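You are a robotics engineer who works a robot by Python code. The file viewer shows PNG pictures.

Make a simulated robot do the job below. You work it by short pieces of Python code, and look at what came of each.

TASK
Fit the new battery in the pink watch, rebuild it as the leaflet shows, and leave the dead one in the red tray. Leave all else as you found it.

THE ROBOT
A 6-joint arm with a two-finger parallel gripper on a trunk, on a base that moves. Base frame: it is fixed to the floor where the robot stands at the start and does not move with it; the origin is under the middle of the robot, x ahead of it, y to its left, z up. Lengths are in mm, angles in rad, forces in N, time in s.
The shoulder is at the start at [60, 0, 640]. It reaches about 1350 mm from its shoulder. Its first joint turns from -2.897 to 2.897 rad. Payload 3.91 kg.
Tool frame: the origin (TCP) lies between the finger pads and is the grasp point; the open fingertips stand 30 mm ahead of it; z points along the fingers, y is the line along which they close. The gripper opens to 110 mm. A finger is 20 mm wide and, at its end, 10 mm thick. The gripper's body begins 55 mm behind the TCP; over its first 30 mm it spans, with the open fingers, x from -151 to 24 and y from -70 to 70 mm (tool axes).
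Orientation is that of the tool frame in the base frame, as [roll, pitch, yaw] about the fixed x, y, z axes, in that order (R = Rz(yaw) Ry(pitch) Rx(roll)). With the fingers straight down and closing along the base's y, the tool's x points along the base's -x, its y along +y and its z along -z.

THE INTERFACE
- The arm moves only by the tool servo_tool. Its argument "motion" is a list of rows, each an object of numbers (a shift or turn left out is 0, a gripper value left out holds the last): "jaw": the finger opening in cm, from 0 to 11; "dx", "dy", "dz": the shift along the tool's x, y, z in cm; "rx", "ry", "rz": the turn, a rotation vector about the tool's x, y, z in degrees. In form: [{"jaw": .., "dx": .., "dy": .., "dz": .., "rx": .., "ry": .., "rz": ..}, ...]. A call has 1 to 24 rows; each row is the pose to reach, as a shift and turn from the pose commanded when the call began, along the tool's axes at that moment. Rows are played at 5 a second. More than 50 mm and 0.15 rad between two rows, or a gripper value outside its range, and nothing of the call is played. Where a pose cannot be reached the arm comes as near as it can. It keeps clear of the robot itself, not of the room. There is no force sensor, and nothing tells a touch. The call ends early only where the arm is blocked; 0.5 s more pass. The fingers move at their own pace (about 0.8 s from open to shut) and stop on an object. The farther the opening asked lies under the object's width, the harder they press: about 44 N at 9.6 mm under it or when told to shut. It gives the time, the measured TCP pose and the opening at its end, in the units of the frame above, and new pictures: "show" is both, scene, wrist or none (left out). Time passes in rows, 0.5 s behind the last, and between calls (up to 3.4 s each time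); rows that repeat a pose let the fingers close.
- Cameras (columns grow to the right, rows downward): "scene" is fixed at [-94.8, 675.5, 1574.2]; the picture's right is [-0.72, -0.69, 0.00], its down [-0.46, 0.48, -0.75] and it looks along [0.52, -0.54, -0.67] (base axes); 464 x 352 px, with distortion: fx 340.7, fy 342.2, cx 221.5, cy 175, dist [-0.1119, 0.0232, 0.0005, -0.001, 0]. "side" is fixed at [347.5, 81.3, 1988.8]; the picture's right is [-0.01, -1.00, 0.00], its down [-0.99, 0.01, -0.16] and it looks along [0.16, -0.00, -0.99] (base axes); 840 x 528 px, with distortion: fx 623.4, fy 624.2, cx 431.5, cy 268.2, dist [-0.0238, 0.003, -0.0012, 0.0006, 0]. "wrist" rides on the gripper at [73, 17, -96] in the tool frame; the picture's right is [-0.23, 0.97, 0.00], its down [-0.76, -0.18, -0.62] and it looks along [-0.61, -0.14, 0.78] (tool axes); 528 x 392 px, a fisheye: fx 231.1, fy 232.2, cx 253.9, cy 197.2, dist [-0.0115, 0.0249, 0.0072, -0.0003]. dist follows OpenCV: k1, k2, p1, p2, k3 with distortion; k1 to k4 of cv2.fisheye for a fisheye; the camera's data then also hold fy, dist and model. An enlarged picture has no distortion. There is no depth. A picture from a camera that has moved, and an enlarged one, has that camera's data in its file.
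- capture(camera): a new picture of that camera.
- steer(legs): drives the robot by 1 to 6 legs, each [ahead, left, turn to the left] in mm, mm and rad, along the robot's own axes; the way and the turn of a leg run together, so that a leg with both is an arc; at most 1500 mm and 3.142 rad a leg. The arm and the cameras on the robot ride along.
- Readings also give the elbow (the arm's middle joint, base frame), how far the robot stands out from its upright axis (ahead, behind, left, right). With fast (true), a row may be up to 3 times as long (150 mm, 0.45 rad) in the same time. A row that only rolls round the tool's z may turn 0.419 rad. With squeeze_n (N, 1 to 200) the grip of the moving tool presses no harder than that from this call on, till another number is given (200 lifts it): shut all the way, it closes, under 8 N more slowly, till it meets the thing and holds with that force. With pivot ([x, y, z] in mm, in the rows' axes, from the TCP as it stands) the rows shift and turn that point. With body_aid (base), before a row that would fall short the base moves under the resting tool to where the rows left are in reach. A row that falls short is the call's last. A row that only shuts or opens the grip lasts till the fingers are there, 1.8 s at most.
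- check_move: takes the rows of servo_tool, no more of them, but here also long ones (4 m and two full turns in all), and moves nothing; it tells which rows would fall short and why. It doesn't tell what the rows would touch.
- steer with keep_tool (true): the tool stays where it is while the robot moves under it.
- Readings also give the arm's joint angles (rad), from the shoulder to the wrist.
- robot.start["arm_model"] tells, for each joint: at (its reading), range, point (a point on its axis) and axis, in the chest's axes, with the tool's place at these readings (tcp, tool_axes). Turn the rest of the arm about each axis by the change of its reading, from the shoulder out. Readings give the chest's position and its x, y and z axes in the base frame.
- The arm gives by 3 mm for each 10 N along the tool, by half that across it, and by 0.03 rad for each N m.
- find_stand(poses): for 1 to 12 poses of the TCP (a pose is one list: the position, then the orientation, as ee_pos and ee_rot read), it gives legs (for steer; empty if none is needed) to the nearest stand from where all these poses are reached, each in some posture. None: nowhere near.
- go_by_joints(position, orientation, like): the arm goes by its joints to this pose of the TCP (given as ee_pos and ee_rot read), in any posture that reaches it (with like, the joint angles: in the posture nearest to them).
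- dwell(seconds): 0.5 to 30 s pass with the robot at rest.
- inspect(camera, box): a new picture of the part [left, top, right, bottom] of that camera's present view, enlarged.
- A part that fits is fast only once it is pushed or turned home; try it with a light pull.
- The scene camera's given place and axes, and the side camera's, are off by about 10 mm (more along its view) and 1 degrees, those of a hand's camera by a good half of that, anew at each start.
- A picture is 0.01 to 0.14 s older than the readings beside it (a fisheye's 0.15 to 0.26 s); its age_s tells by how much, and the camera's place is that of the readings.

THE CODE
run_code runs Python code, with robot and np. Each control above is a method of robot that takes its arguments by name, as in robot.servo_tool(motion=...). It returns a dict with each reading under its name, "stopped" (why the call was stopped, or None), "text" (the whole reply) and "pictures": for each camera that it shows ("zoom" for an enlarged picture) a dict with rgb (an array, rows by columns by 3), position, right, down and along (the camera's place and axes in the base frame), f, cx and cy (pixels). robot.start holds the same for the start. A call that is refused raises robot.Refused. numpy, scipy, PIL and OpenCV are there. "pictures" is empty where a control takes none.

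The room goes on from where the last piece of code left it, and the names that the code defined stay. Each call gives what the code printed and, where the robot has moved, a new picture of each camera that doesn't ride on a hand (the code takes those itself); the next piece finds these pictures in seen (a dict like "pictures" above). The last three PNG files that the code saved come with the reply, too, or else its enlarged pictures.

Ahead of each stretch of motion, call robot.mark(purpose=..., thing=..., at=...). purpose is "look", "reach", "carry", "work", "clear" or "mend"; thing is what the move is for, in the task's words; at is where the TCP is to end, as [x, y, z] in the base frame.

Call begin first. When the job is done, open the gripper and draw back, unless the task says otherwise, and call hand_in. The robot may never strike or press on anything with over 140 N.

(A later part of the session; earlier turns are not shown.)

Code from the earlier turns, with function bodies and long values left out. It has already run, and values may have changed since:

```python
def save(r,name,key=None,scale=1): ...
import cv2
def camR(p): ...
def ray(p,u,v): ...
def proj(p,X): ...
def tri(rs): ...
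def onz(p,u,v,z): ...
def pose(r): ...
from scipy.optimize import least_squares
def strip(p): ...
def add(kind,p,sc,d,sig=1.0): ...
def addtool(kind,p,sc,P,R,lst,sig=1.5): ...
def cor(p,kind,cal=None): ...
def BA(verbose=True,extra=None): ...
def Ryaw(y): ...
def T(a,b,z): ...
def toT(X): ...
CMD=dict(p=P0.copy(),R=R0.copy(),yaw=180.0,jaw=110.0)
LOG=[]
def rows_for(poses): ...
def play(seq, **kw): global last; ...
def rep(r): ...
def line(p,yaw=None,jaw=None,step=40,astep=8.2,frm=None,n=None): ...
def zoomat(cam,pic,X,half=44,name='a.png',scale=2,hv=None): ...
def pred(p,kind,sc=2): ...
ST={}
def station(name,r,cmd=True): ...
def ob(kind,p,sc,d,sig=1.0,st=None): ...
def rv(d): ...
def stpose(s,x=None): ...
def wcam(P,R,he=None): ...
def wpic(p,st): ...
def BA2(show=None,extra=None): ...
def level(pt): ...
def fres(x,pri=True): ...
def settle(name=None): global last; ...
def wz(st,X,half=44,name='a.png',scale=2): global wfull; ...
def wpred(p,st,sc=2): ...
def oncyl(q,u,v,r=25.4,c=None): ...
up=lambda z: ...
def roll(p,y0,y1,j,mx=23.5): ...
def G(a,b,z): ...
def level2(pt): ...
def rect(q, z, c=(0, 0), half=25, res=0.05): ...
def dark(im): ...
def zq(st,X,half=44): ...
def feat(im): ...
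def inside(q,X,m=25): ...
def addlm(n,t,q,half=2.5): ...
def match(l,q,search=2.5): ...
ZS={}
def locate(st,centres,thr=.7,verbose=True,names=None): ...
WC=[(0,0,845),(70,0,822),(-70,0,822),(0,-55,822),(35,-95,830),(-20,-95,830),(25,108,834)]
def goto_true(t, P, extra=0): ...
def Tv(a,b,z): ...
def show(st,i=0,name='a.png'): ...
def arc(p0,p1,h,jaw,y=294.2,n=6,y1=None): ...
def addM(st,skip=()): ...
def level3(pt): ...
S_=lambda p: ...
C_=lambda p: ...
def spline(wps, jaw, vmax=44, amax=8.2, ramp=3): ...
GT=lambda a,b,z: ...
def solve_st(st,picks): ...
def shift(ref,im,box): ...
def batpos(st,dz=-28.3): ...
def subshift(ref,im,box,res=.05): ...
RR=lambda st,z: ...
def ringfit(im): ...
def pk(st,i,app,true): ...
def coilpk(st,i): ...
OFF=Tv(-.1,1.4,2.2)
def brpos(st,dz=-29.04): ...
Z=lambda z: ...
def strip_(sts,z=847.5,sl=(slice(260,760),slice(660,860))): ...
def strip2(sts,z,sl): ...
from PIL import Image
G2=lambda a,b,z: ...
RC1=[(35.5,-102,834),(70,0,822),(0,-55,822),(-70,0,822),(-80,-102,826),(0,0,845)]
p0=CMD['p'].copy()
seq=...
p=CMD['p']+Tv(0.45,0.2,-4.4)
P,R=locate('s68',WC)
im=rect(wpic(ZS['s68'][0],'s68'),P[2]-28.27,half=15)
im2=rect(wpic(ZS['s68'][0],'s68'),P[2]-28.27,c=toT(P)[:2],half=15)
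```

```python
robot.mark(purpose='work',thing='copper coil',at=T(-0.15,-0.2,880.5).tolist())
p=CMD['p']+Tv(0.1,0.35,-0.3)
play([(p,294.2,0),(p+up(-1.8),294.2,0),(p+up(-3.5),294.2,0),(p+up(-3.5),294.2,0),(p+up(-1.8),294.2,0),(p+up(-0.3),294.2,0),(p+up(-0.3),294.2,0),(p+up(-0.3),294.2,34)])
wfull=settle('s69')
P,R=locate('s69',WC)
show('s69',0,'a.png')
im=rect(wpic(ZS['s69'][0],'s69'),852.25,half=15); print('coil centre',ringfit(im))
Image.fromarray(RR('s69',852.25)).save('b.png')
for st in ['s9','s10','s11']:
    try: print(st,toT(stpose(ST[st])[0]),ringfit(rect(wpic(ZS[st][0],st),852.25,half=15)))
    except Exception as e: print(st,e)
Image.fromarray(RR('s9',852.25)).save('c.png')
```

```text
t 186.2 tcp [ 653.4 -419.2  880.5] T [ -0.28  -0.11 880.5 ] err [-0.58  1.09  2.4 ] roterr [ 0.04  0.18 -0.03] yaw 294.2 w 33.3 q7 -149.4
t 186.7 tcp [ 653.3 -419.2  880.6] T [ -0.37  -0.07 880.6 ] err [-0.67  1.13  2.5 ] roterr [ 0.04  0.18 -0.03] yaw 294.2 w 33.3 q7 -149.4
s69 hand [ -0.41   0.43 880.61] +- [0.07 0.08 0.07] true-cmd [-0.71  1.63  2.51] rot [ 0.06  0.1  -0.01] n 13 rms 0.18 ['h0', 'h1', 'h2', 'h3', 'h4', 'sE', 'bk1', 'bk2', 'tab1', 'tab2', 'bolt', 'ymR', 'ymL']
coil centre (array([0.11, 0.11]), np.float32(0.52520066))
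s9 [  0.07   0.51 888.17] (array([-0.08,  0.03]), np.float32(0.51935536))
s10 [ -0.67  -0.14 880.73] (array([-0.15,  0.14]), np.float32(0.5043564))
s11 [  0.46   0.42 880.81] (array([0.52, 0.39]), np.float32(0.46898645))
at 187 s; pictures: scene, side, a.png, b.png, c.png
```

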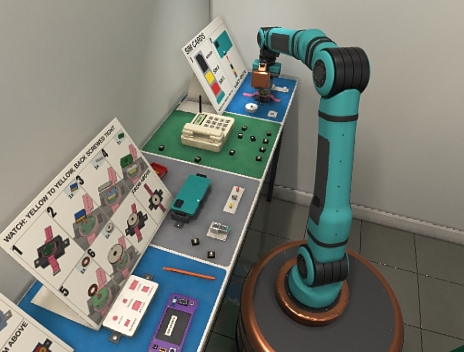

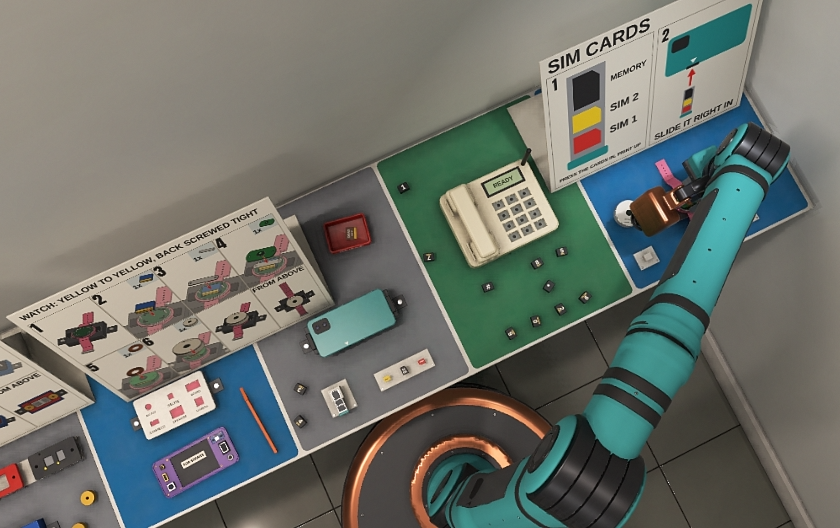

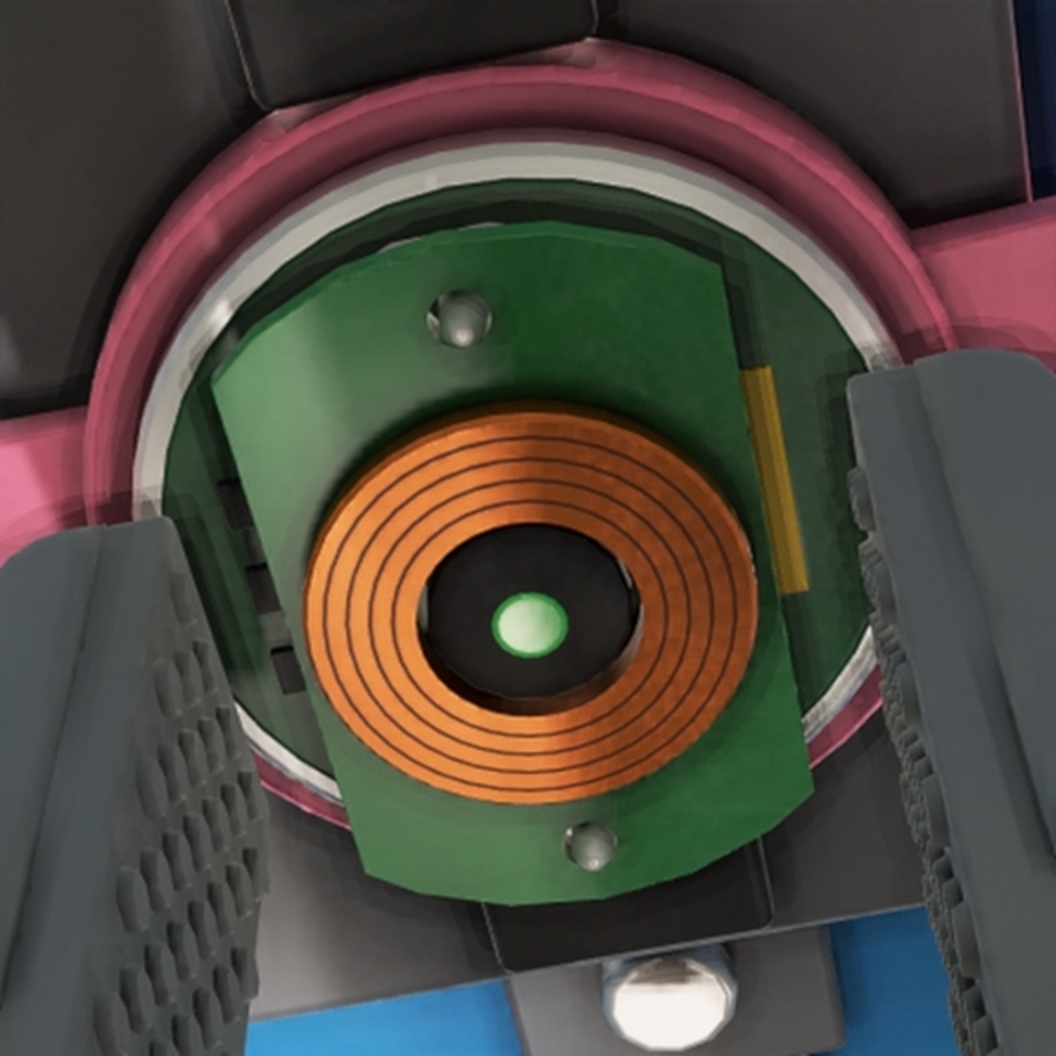

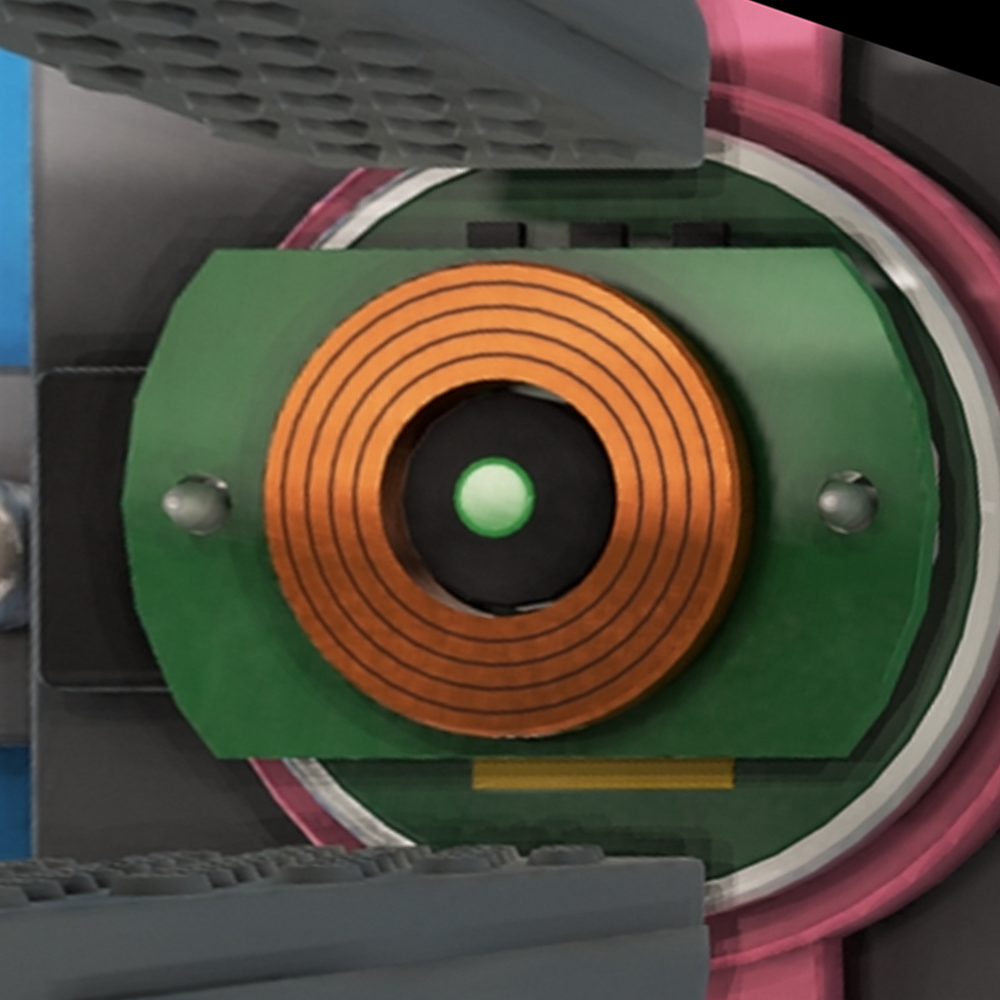

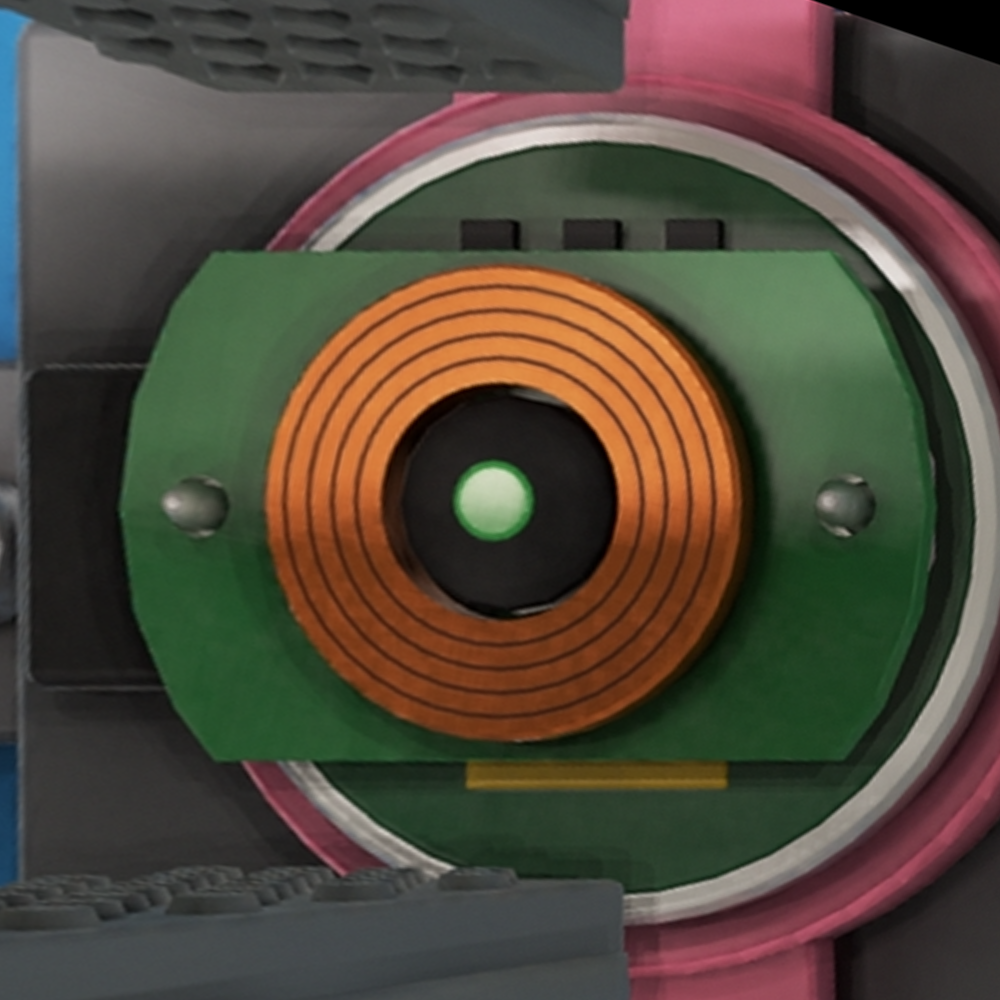

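```python
for n in ['CAPCMD','CAPSET','CAPREL']:
    v=globals()[n]; print(n, v if isinstance(v,dict) else (v,toT(v)))
for i,(c,r) in enumerate(LOG[:24]):
    print(i,'t',round(r['time'],1),'cmd',toT(c['p']).round(2),round(c['yaw'],1),round(c['jaw'],1),'| meas',toT(np.array(r['ee_pos'])).round(2),round(np.degrees(r['ee_rot'][2])%360,1),r['grip_width'],r['stopped'])
for st in ['s3','s4','s5','s6','s7','s8','s9']:
    print(st,toT(ST[st]['cp']).round(2),toT(stpose(ST[st])[0]).round(2))
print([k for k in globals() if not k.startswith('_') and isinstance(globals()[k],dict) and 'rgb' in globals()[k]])
```

```text
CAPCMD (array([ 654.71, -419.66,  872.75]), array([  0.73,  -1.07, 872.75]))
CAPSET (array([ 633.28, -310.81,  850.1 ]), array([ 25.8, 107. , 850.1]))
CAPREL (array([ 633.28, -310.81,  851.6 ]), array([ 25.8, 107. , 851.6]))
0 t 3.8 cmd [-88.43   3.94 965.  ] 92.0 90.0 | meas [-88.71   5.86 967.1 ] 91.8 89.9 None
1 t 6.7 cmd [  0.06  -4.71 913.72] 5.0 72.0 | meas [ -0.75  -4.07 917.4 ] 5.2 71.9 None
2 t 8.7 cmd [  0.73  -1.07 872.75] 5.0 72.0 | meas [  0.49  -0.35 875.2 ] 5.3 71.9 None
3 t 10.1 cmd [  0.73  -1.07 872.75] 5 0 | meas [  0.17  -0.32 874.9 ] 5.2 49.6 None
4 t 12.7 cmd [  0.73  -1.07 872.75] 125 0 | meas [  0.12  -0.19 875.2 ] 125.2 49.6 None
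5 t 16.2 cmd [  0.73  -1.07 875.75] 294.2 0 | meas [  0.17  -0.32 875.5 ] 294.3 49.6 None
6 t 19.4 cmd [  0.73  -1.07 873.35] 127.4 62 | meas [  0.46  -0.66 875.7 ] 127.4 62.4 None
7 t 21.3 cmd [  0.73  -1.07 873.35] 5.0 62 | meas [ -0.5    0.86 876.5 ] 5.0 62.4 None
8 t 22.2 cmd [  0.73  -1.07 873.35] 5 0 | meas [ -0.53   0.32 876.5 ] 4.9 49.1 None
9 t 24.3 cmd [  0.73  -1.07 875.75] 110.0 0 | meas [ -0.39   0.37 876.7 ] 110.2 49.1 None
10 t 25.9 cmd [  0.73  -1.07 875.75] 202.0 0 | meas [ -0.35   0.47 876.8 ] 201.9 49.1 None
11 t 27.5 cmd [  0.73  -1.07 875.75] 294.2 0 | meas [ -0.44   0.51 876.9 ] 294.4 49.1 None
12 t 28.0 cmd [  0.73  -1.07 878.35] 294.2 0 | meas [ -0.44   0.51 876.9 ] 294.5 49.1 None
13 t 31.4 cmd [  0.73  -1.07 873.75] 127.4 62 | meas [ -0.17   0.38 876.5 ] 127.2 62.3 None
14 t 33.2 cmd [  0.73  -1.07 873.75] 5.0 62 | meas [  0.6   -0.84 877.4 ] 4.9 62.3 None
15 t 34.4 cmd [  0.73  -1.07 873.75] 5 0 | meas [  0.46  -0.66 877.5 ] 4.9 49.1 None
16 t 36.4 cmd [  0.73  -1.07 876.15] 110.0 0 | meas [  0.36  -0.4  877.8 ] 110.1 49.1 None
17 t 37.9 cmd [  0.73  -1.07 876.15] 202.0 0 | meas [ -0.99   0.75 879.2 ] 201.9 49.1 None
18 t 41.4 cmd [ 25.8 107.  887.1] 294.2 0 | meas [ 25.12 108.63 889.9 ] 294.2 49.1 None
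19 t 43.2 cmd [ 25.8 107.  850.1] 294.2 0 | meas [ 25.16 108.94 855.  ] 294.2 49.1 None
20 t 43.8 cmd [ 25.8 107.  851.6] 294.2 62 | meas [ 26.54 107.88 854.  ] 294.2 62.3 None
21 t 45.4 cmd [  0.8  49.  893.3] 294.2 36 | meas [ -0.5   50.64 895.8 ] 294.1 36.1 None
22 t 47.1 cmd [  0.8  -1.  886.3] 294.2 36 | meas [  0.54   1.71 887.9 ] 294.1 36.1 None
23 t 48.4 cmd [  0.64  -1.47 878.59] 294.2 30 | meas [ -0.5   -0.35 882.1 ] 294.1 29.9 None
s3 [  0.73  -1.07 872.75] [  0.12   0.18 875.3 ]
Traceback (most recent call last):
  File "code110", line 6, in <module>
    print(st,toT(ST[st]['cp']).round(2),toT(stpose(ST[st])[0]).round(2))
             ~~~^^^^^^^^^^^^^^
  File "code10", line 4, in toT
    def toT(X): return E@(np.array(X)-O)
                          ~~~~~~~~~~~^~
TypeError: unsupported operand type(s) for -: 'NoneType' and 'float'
at 187 s; pictures: none, as the robot has not moved
```

```python
robot.mark(purpose='reach',thing='watch back',at=T(25.3,108.5,854).tolist())
p0=CMD['p'].copy()
seq=[(p0+up(2.5),294.2,34),(p0+up(7),294.2,42)]
s2=spline([(p0+up(7),294.2),(G(1.5,7,892),294.2),(G(13,58,891),294.2),(G(24.5,105,874),294.2),(G(25.3,108.5,858),294.2)],62,vmax=30,ramp=3)
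seq+=s2
for p,y,j in seq: print(toT(p+OFF).round(1),round(y,1),round(j,1))
play(seq)
wfull=settle('s70')
CC=[(25.3,108.5,834),(70,0,822),(-70,0,822),(0,-55,822),(0,55,822),(0,0,845),(-70,108,825)]
P,R=locate('s70',CC)
print([m[4] for m in ST['s70']['M']])
ZC=zq('s70',T(25.3,108.5,834),half=62)
Image.fromarray(ZC['rgb']).resize((1056,1056),Image.LANCZOS).save('a.png')
Image.fromarray(rect(wpic(ZC,'s70'),834,c=toT(P)[:2],half=30,res=0.06)).save('b.png')
Image.fromarray(wfull['rgb']).resize((1056,784),Image.LANCZOS).save('w.png')
```

```text
[  0.2   0.2 882.8] 294.2 34
[  0.2   0.2 887.3] 294.2 42
[  1.5   7.1 892. ] 294.2 62
[  5.2  24.1 891.9] 294.2 62
[ 11.   49.4 891.3] 294.2 62
[ 17.   74.5 888.8] 294.2 62
[ 22.8  98.2 880.2] 294.2 62
[ 25.1 107.4 866.6] 294.2 62
[ 25.3 108.5 858. ] 294.2 62
t 189.1 tcp [ 632.5 -310.5  858.2] T [ 25.21 107.6  858.2 ] err [-0.19  0.5   2.4 ] roterr [ 0.12  0.28 -0.03] yaw 294.2 w 61.7 q7 -142.6
t 189.6 tcp [ 632.5 -310.6  858.3] T [ 25.17 107.51 858.3 ] err [-0.23  0.41  2.5 ] roterr [ 0.12  0.28 -0.03] yaw 294.2 w 61.7 q7 -142.6
s70 hand [ 25.19 108.23 858.48] +- [0.17 0.09 0.22] true-cmd [-0.21  1.13  2.68] rot [0.25 0.21 0.  ] n 7 rms 0.6 ['h0', 'h1', 'h2', 'h3', 'h4', 'sE', 'bk1']
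['h0', 'h1', 'h2', 'h3', 'h4', 'sE', 'bk1']
at 190 s; pictures: scene, side, a.png, b.png, w.png
```

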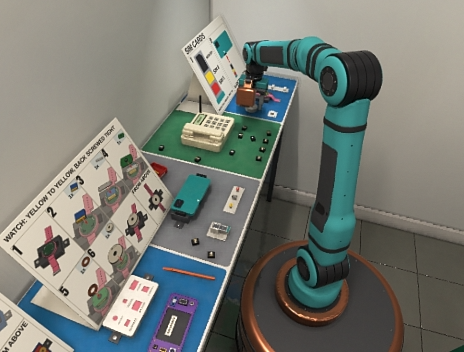

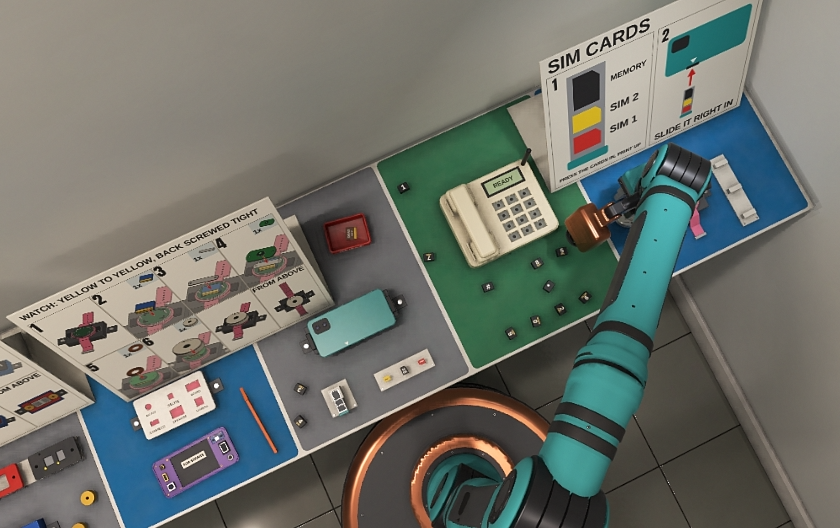

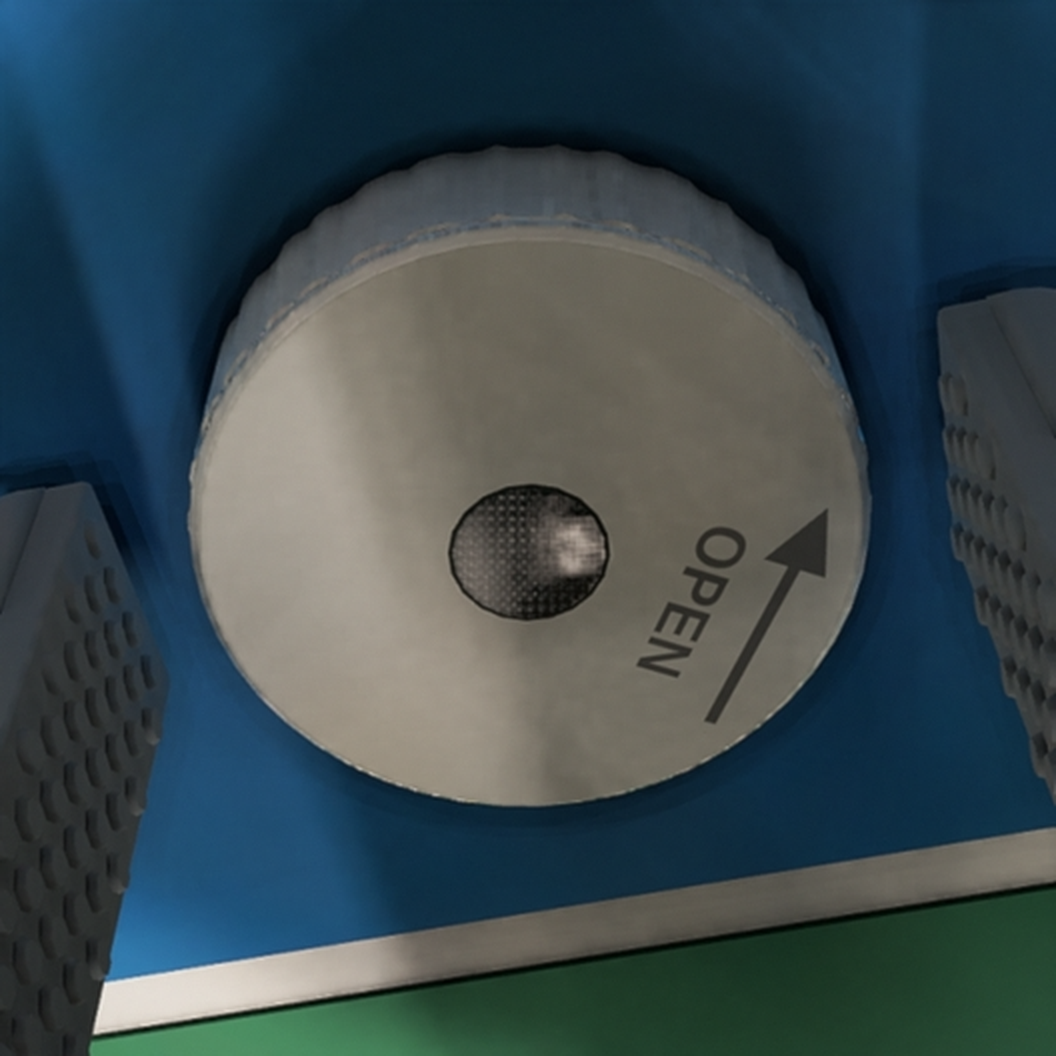

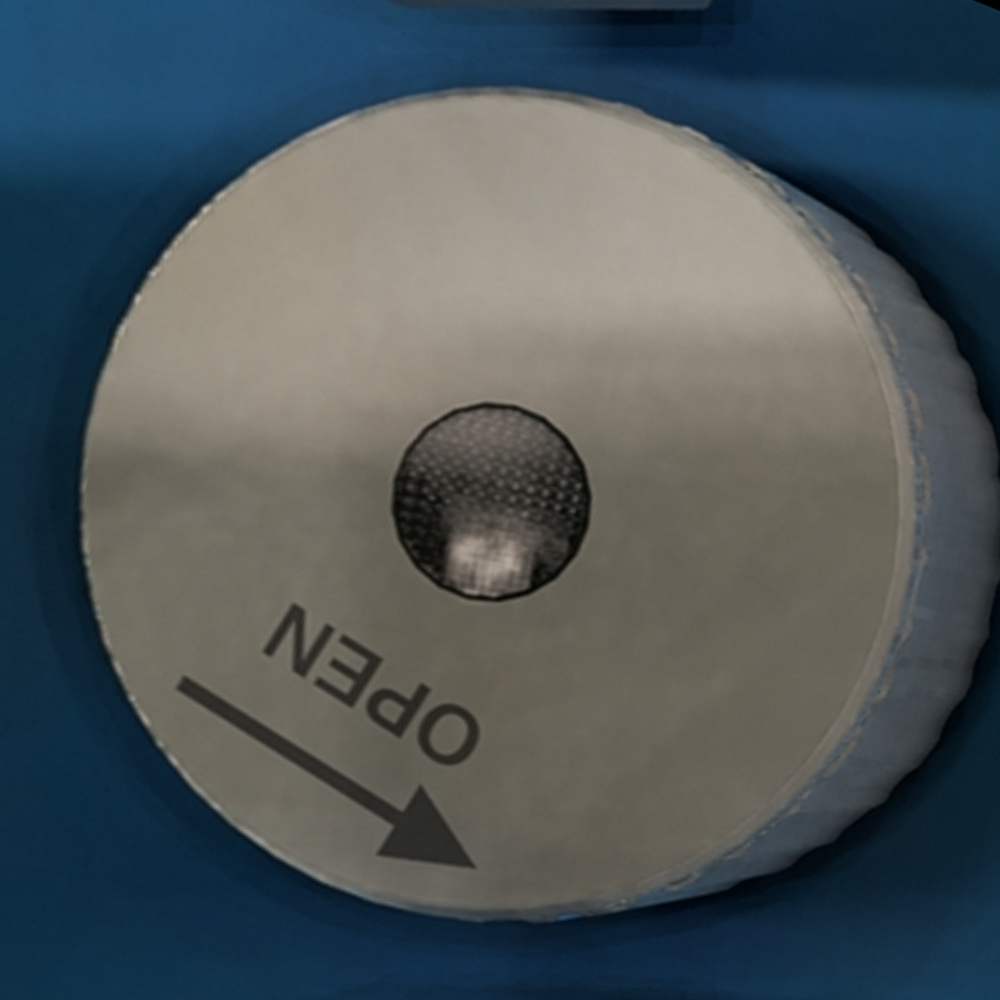

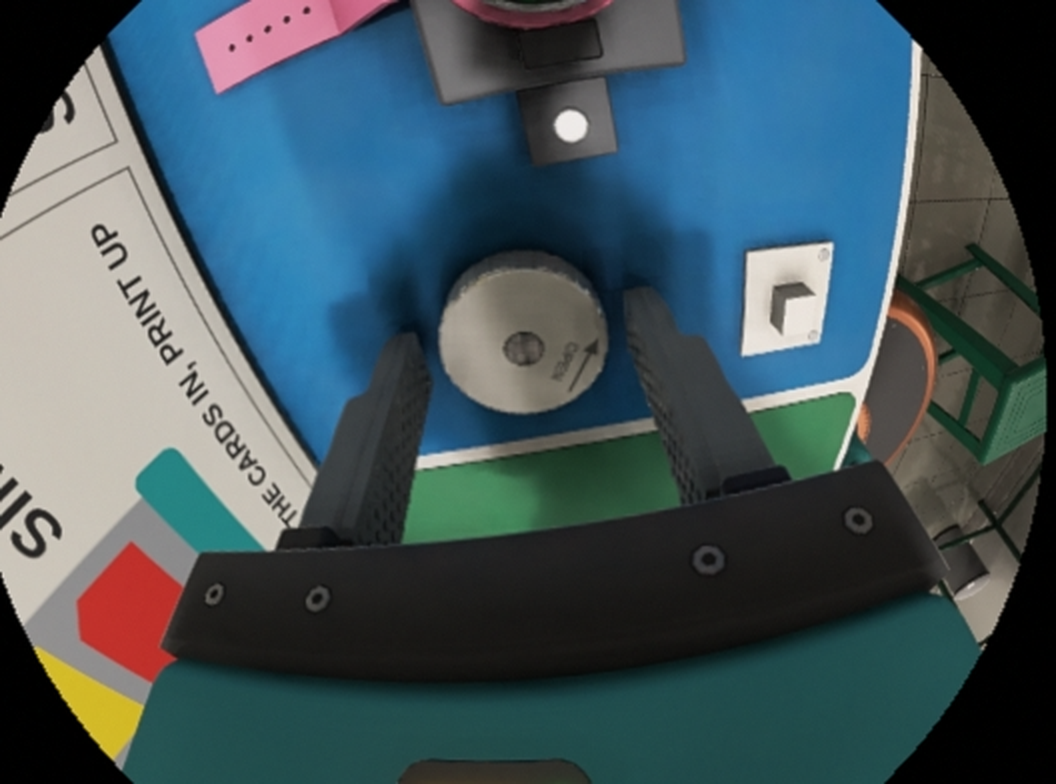

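```python
p=CMD['p']+Tv(0,0.25,-4.1)
play([(p+up(1.6),294.2,60-1.2),(p,294.2,55),(p,294.2,55)])
play([(p,294.2,0)],squeeze_n=15)
wfull=settle('s71')
P,R=locate('s71',CC)
ZC=zq('s71',T(25.3,108.5,834),half=62)
CAP71=rect(wpic(ZC,'s71'),834,c=toT(P)[:2],half=30,res=0.06)
Image.fromarray(CAP71).save('b.png'); print(834-P[2])
```

```text
t 190.3 tcp [ 631.8 -311.   854.9] T [ 24.37 107.43 854.9 ] err [-1.03  0.08  3.2 ] roterr [ 0.05  0.31 -0.03] yaw 294.2 w 54.9 q7 -142.7
t 191.7 tcp [ 632.1 -310.   855.3] T [ 25.05 108.22 855.3 ] err [-0.35  0.87  3.6 ] roterr [-0.01  0.03  0.08] yaw 294.2 w 49.4 q7 -142.7
t 192.2 tcp [ 632.1 -310.   855.3] T [ 25.05 108.22 855.3 ] err [-0.35  0.87  3.6 ] roterr [-0.01  0.03  0.08] yaw 294.2 w 49.4 q7 -142.7
s71 hand [ 24.45 108.03 854.83] +- [0.16 0.09 0.21] true-cmd [-0.95  0.68  3.13] rot [0.03 0.05 0.06] n 7 rms 0.71 ['h0', 'h1', 'h2', 'h3', 'h4', 'sE', 'bk1']
-20.834608353988074
at 192 s; pictures: scene, side, b.png
```

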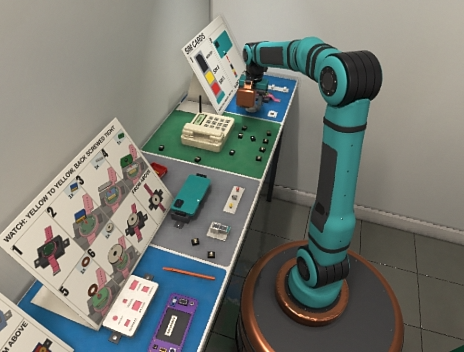

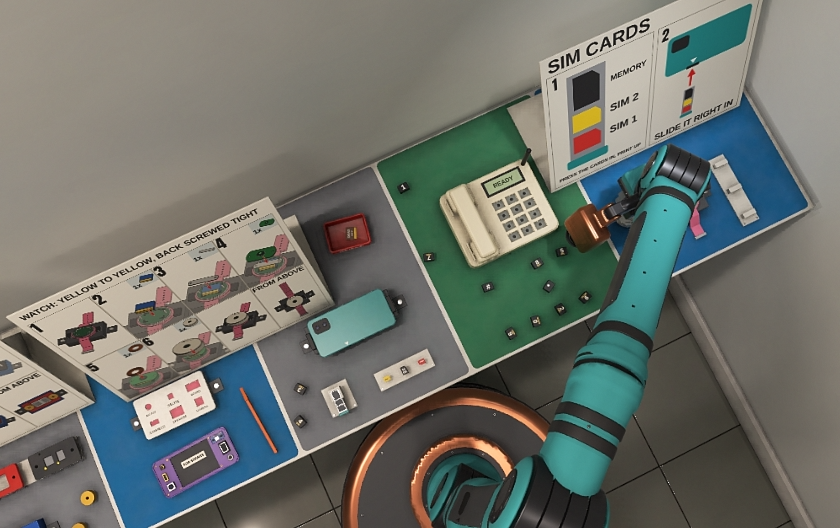

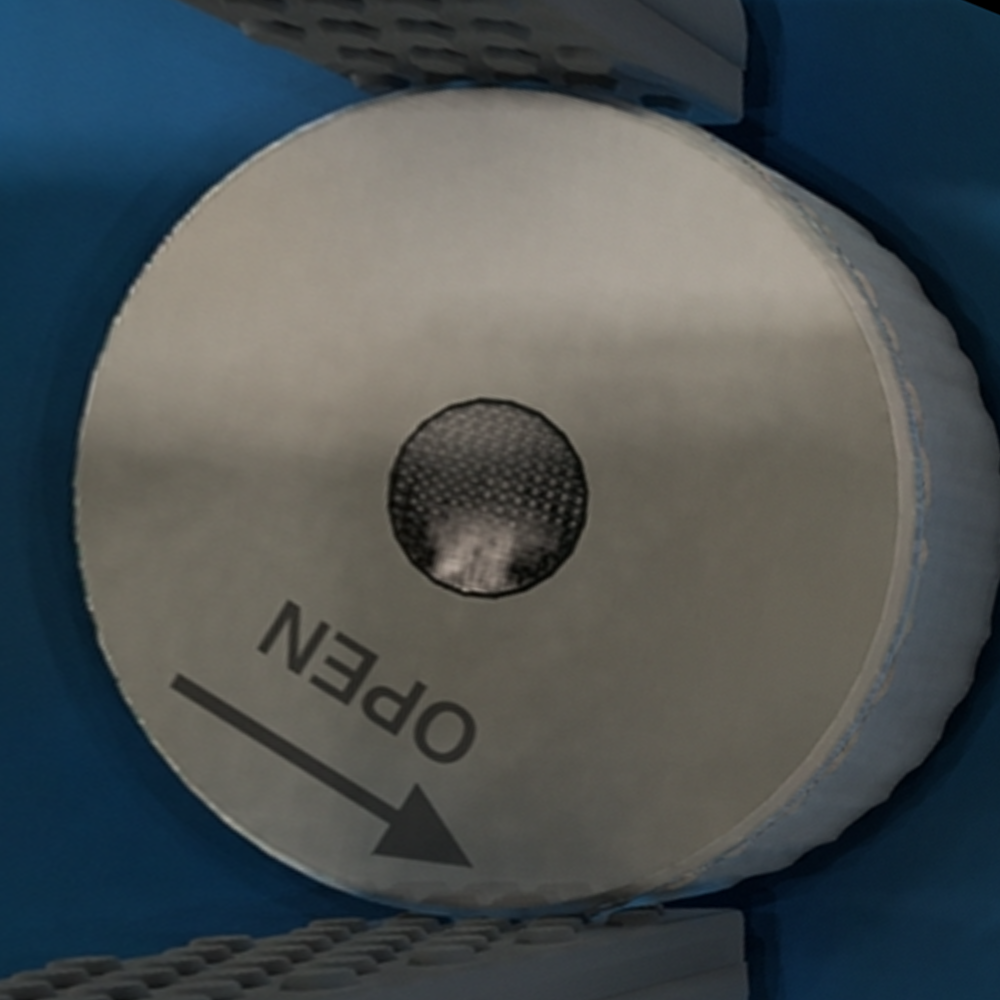

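```python
robot.mark(purpose='carry',thing='watch back',at=T(0,0,877.3).tolist())
def ecc(y,e=(0.1,0.65)):
    t=np.radians(y-294.2); return np.array([e[0]*np.cos(t)-e[1]*np.sin(t),e[0]*np.sin(t)+e[1]*np.cos(t)])
CW=np.array([-0.08,0.1])
h=CW-ecc(154); print(h)
p0=CMD['p'].copy()
seq=[(p0+up(2.5),294.2,0),(p0+up(8),294.2,0)]
seq+=spline([(p0+up(8),294.2),(G(23,101,882),277),(G(13,58,899),225),(G(2.5,9,898),168),(G(h[0]-0.1,h[1]+0.3,889.5),154)],0,vmax=30,ramp=2)
for p,y,j in seq: print(toT(p+OFF).round(1),round(y,1),round(j,1))
play(seq,squeeze_n=30)
wfull=settle('s72')
WC2=[(0,0,860),(70,0,822),(-70,0,822),(0,-55,822),(0,55,822),(-80,-102,826),(0,0,842)]
P,R=locate('s72',WC2)
ZC=zq('s72',T(0,0,855),half=70)
Image.fromarray(ZC['rgb']).resize((1056,1056),Image.LANCZOS).save('a.png')
Image.fromarray(rect(wpic(ZC,'s72'),P[2]-20.83,half=30,res=0.06)).save('b.png')
Image.fromarray(wfull['rgb']).resize((1056,784),Image.LANCZOS).save('w.png')
```

```text
[-0.42  0.66]
[ 25.3 108.7 856.4] 294.2 0
[ 25.3 108.7 861.9] 294.2 0
[ 24.9 107.5 867.9] 290.3 0
[ 23.8 103.9 877.5] 282.5 0
[ 22.6  99.7 883.3] 274.7 0
[ 21.3  94.4 887.5] 266.9 0
[ 19.8  88.1 891.1] 259.2 0
[ 18.2  81.4 894.1] 251.4 0
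[ 16.7  74.4 896.4] 243.6 0
[ 15.1  67.4 898.1] 235.8 0
[ 13.6  60.6 898.9] 228.0 0
[ 12.1  53.9 899. ] 220.2 0
[ 10.8  46.9 899. ] 212.4 0
[  9.4  39.6 898.9] 204.6 0
[  8.1  32.4 898.8] 196.8 0
[  6.8  25.4 898.7] 189.1 0
[  5.3  18.8 898.5] 181.3 0
[  3.7  12.8 898.2] 173.5 0
[  2.    7.5 897.5] 165.7 0
[  0.3   3.  892.5] 157.9 0
[ -0.5   1.  889.5] 154.0 0
t 196.9 tcp [ 652.3 -419.1  889.8] T [ -1.25   0.43 889.8 ] err [-0.83  0.87  2.5 ] roterr [0.13 0.06 0.35] yaw 154.0 w 49.0 q7 -9.7
t 197.4 tcp [ 652.3 -419.3  889.8] T [ -1.33   0.25 889.8 ] err [-0.91  0.68  2.5 ] roterr [0.13 0.06 0.35] yaw 154.0 w 49.0 q7 -9.7
s72 hand [ -0.66  -0.   889.4 ] +- [0.15 0.11 0.12] true-cmd [-0.24  0.43  2.1 ] rot [ 0.16 -0.03  0.3 ] n 4 rms 0.4 ['sE', 'bk1', 'bk2', 'plc']
at 197 s; pictures: scene, side, a.png, b.png, w.png
```

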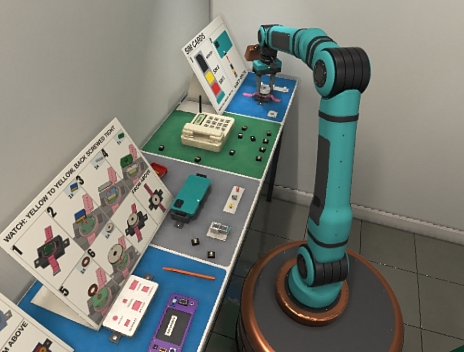

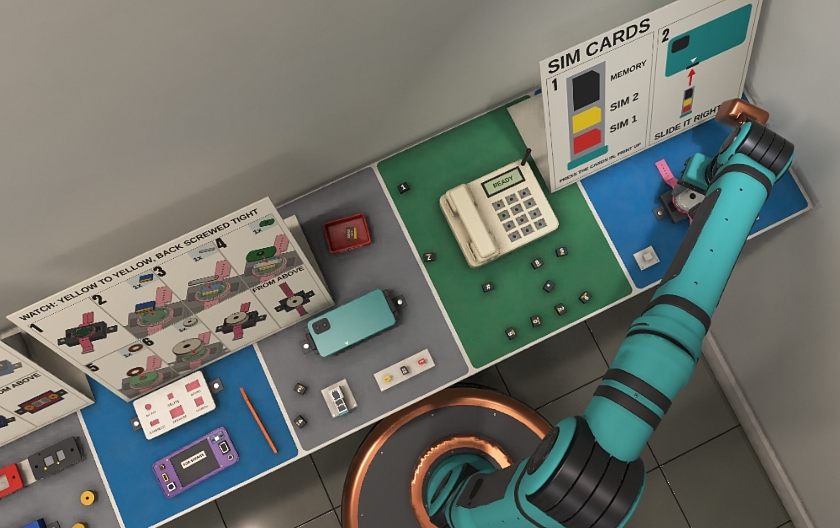

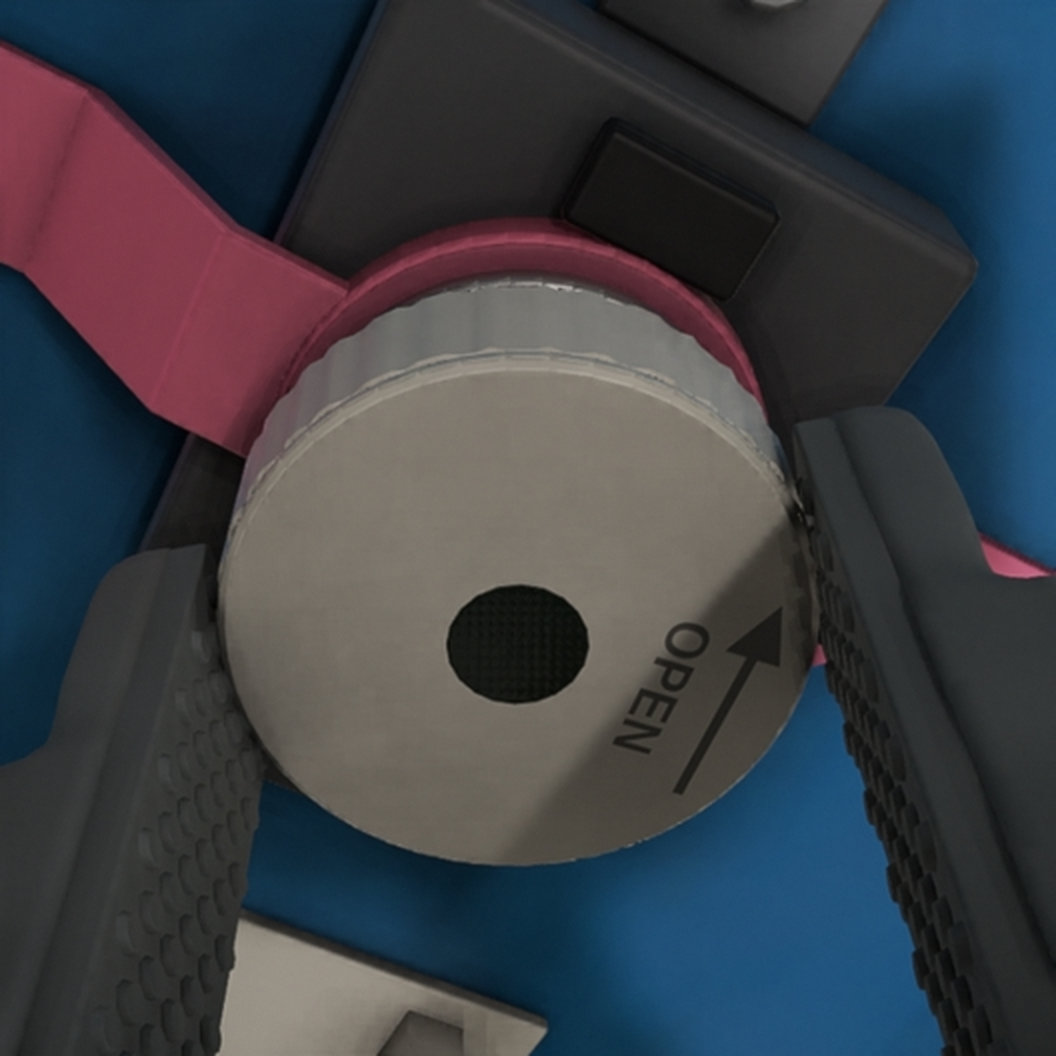

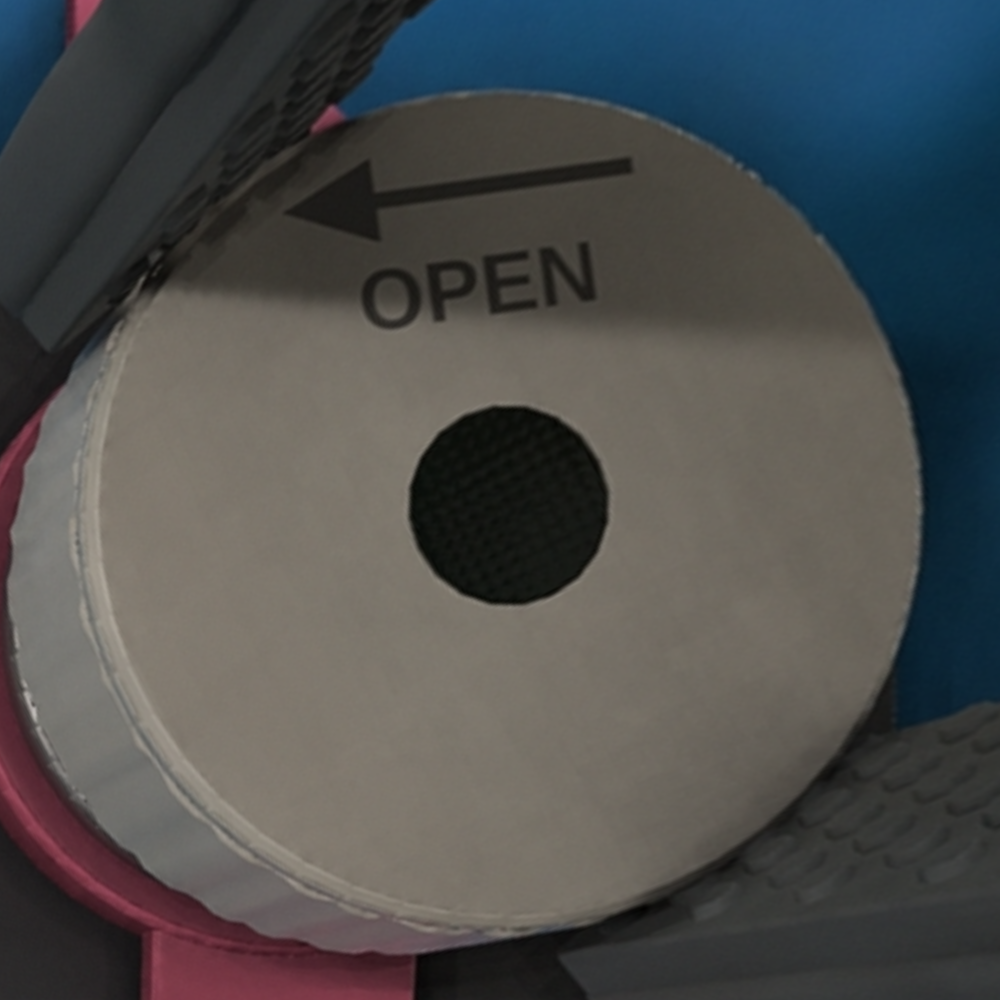

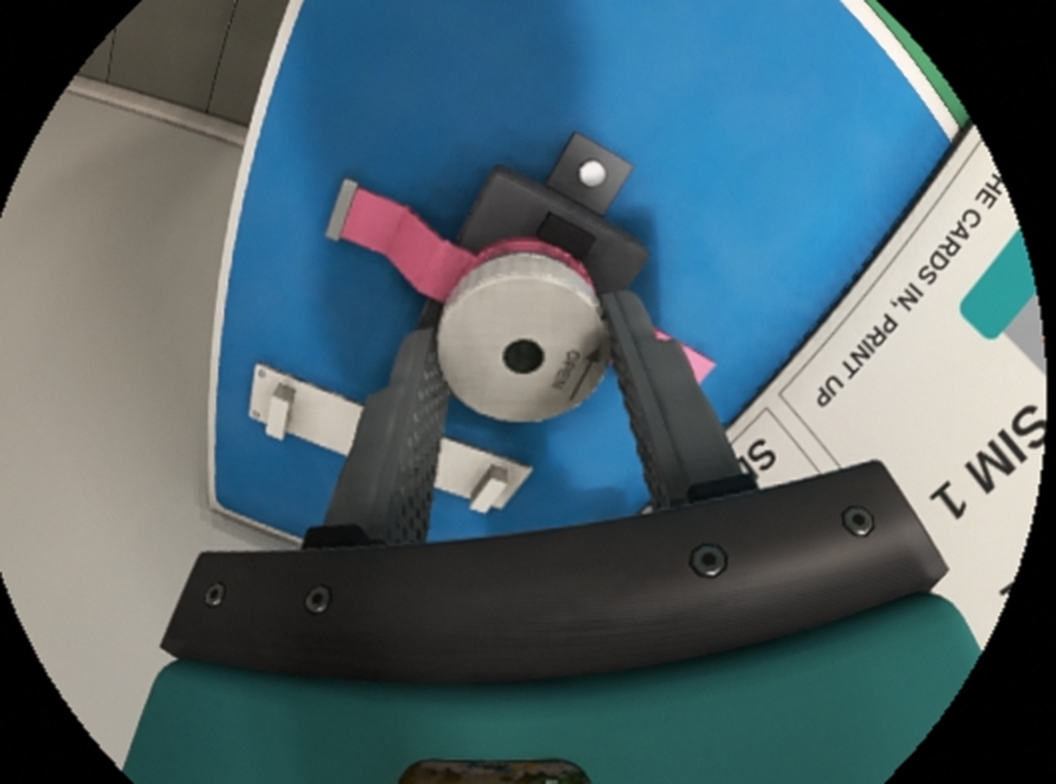

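```python
p=CMD['p']+Tv(0.2,0.45,-9.8)
play([(p+up(8),154,0),(p+up(5),154,0),(p+up(2),154,0),(p,154,0)])
wfull=settle('s73')
P,R=locate('s73',WC2)
ZC=zq('s73',T(0,0,850),half=70)
Image.fromarray(ZC['rgb']).resize((1056,1056),Image.LANCZOS).save('a.png')
im=rect(wpic(ZC,'s73'),P[2]-20.83,half=30,res=0.06);Image.fromarray(im).save('b.png')
def capfit(im,res=0.06):
    g=cv2.GaussianBlur(cv2.cvtColor(im,cv2.COLOR_RGB2GRAY).astype('f4'),(0,0),1.2); n=g.shape[0]; c=np.array([n/2-.5,n/2-.5])
    for it in range(3):
        th=np.linspace(0,2*np.pi,120,endpoint=False); rr=np.arange(5/res,7.5/res,.25)
        X=c[0]+np.outer(np.cos(th),rr); Y=c[1]+np.outer(np.sin(th),rr)
        v=cv2.remap(g,X.astype('f4'),Y.astype('f4'),cv2.INTER_LINEAR); d=np.gradient(v,axis=1); r=rr[d.argmax(1)]
        pts=c+np.c_[np.cos(th),np.sin(th)]*r[:,None]
        s=least_squares(lambda x: np.hypot(*(pts-x[:2]).T)-x[2],np.r_[c,6/res],loss='soft_l1'); c=s.x[:2]
    return np.array([(n/2-.5-c[1])*res,(n/2-.5-c[0])*res]).round(2),round(s.x[2]*res,3)
print('cap centre',capfit(im),'top',P[2]-20.83,'s71',capfit(CAP71))
Image.fromarray(rect(wpic(ZC,'s73'),840,half=30,res=0.06)).save('c.png')
```

```text
t 198.6 tcp [ 652.9 -420.   880.5] T [ -1.07  -0.64 880.5 ] err [-0.85 -0.65  3.  ] roterr [0.13 0.06 0.35] yaw 154 w 49.0 q7 -9.7
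t 199.1 tcp [ 652.9 -420.   880.5] T [ -1.07  -0.64 880.5 ] err [-0.85 -0.65  3.  ] roterr [0.13 0.06 0.35] yaw 154 w 49.0 q7 -9.7
s73 hand [ -0.63   0.3  879.93] +- [0.14 0.1  0.11] true-cmd [-0.42  0.28  2.43] rot [ 0.18 -0.05  0.27] n 5 rms 0.68 ['sE', 'bk1', 'bk2', 'tab1', 'plc']
cap centre (array([-0.21, -0.26]), np.float64(5.991)) top 859.0957031895152 s71 (array([0.09, 0.73]), np.float64(6.001))
at 199 s; pictures: scene, side, a.png, b.png, c.png
```

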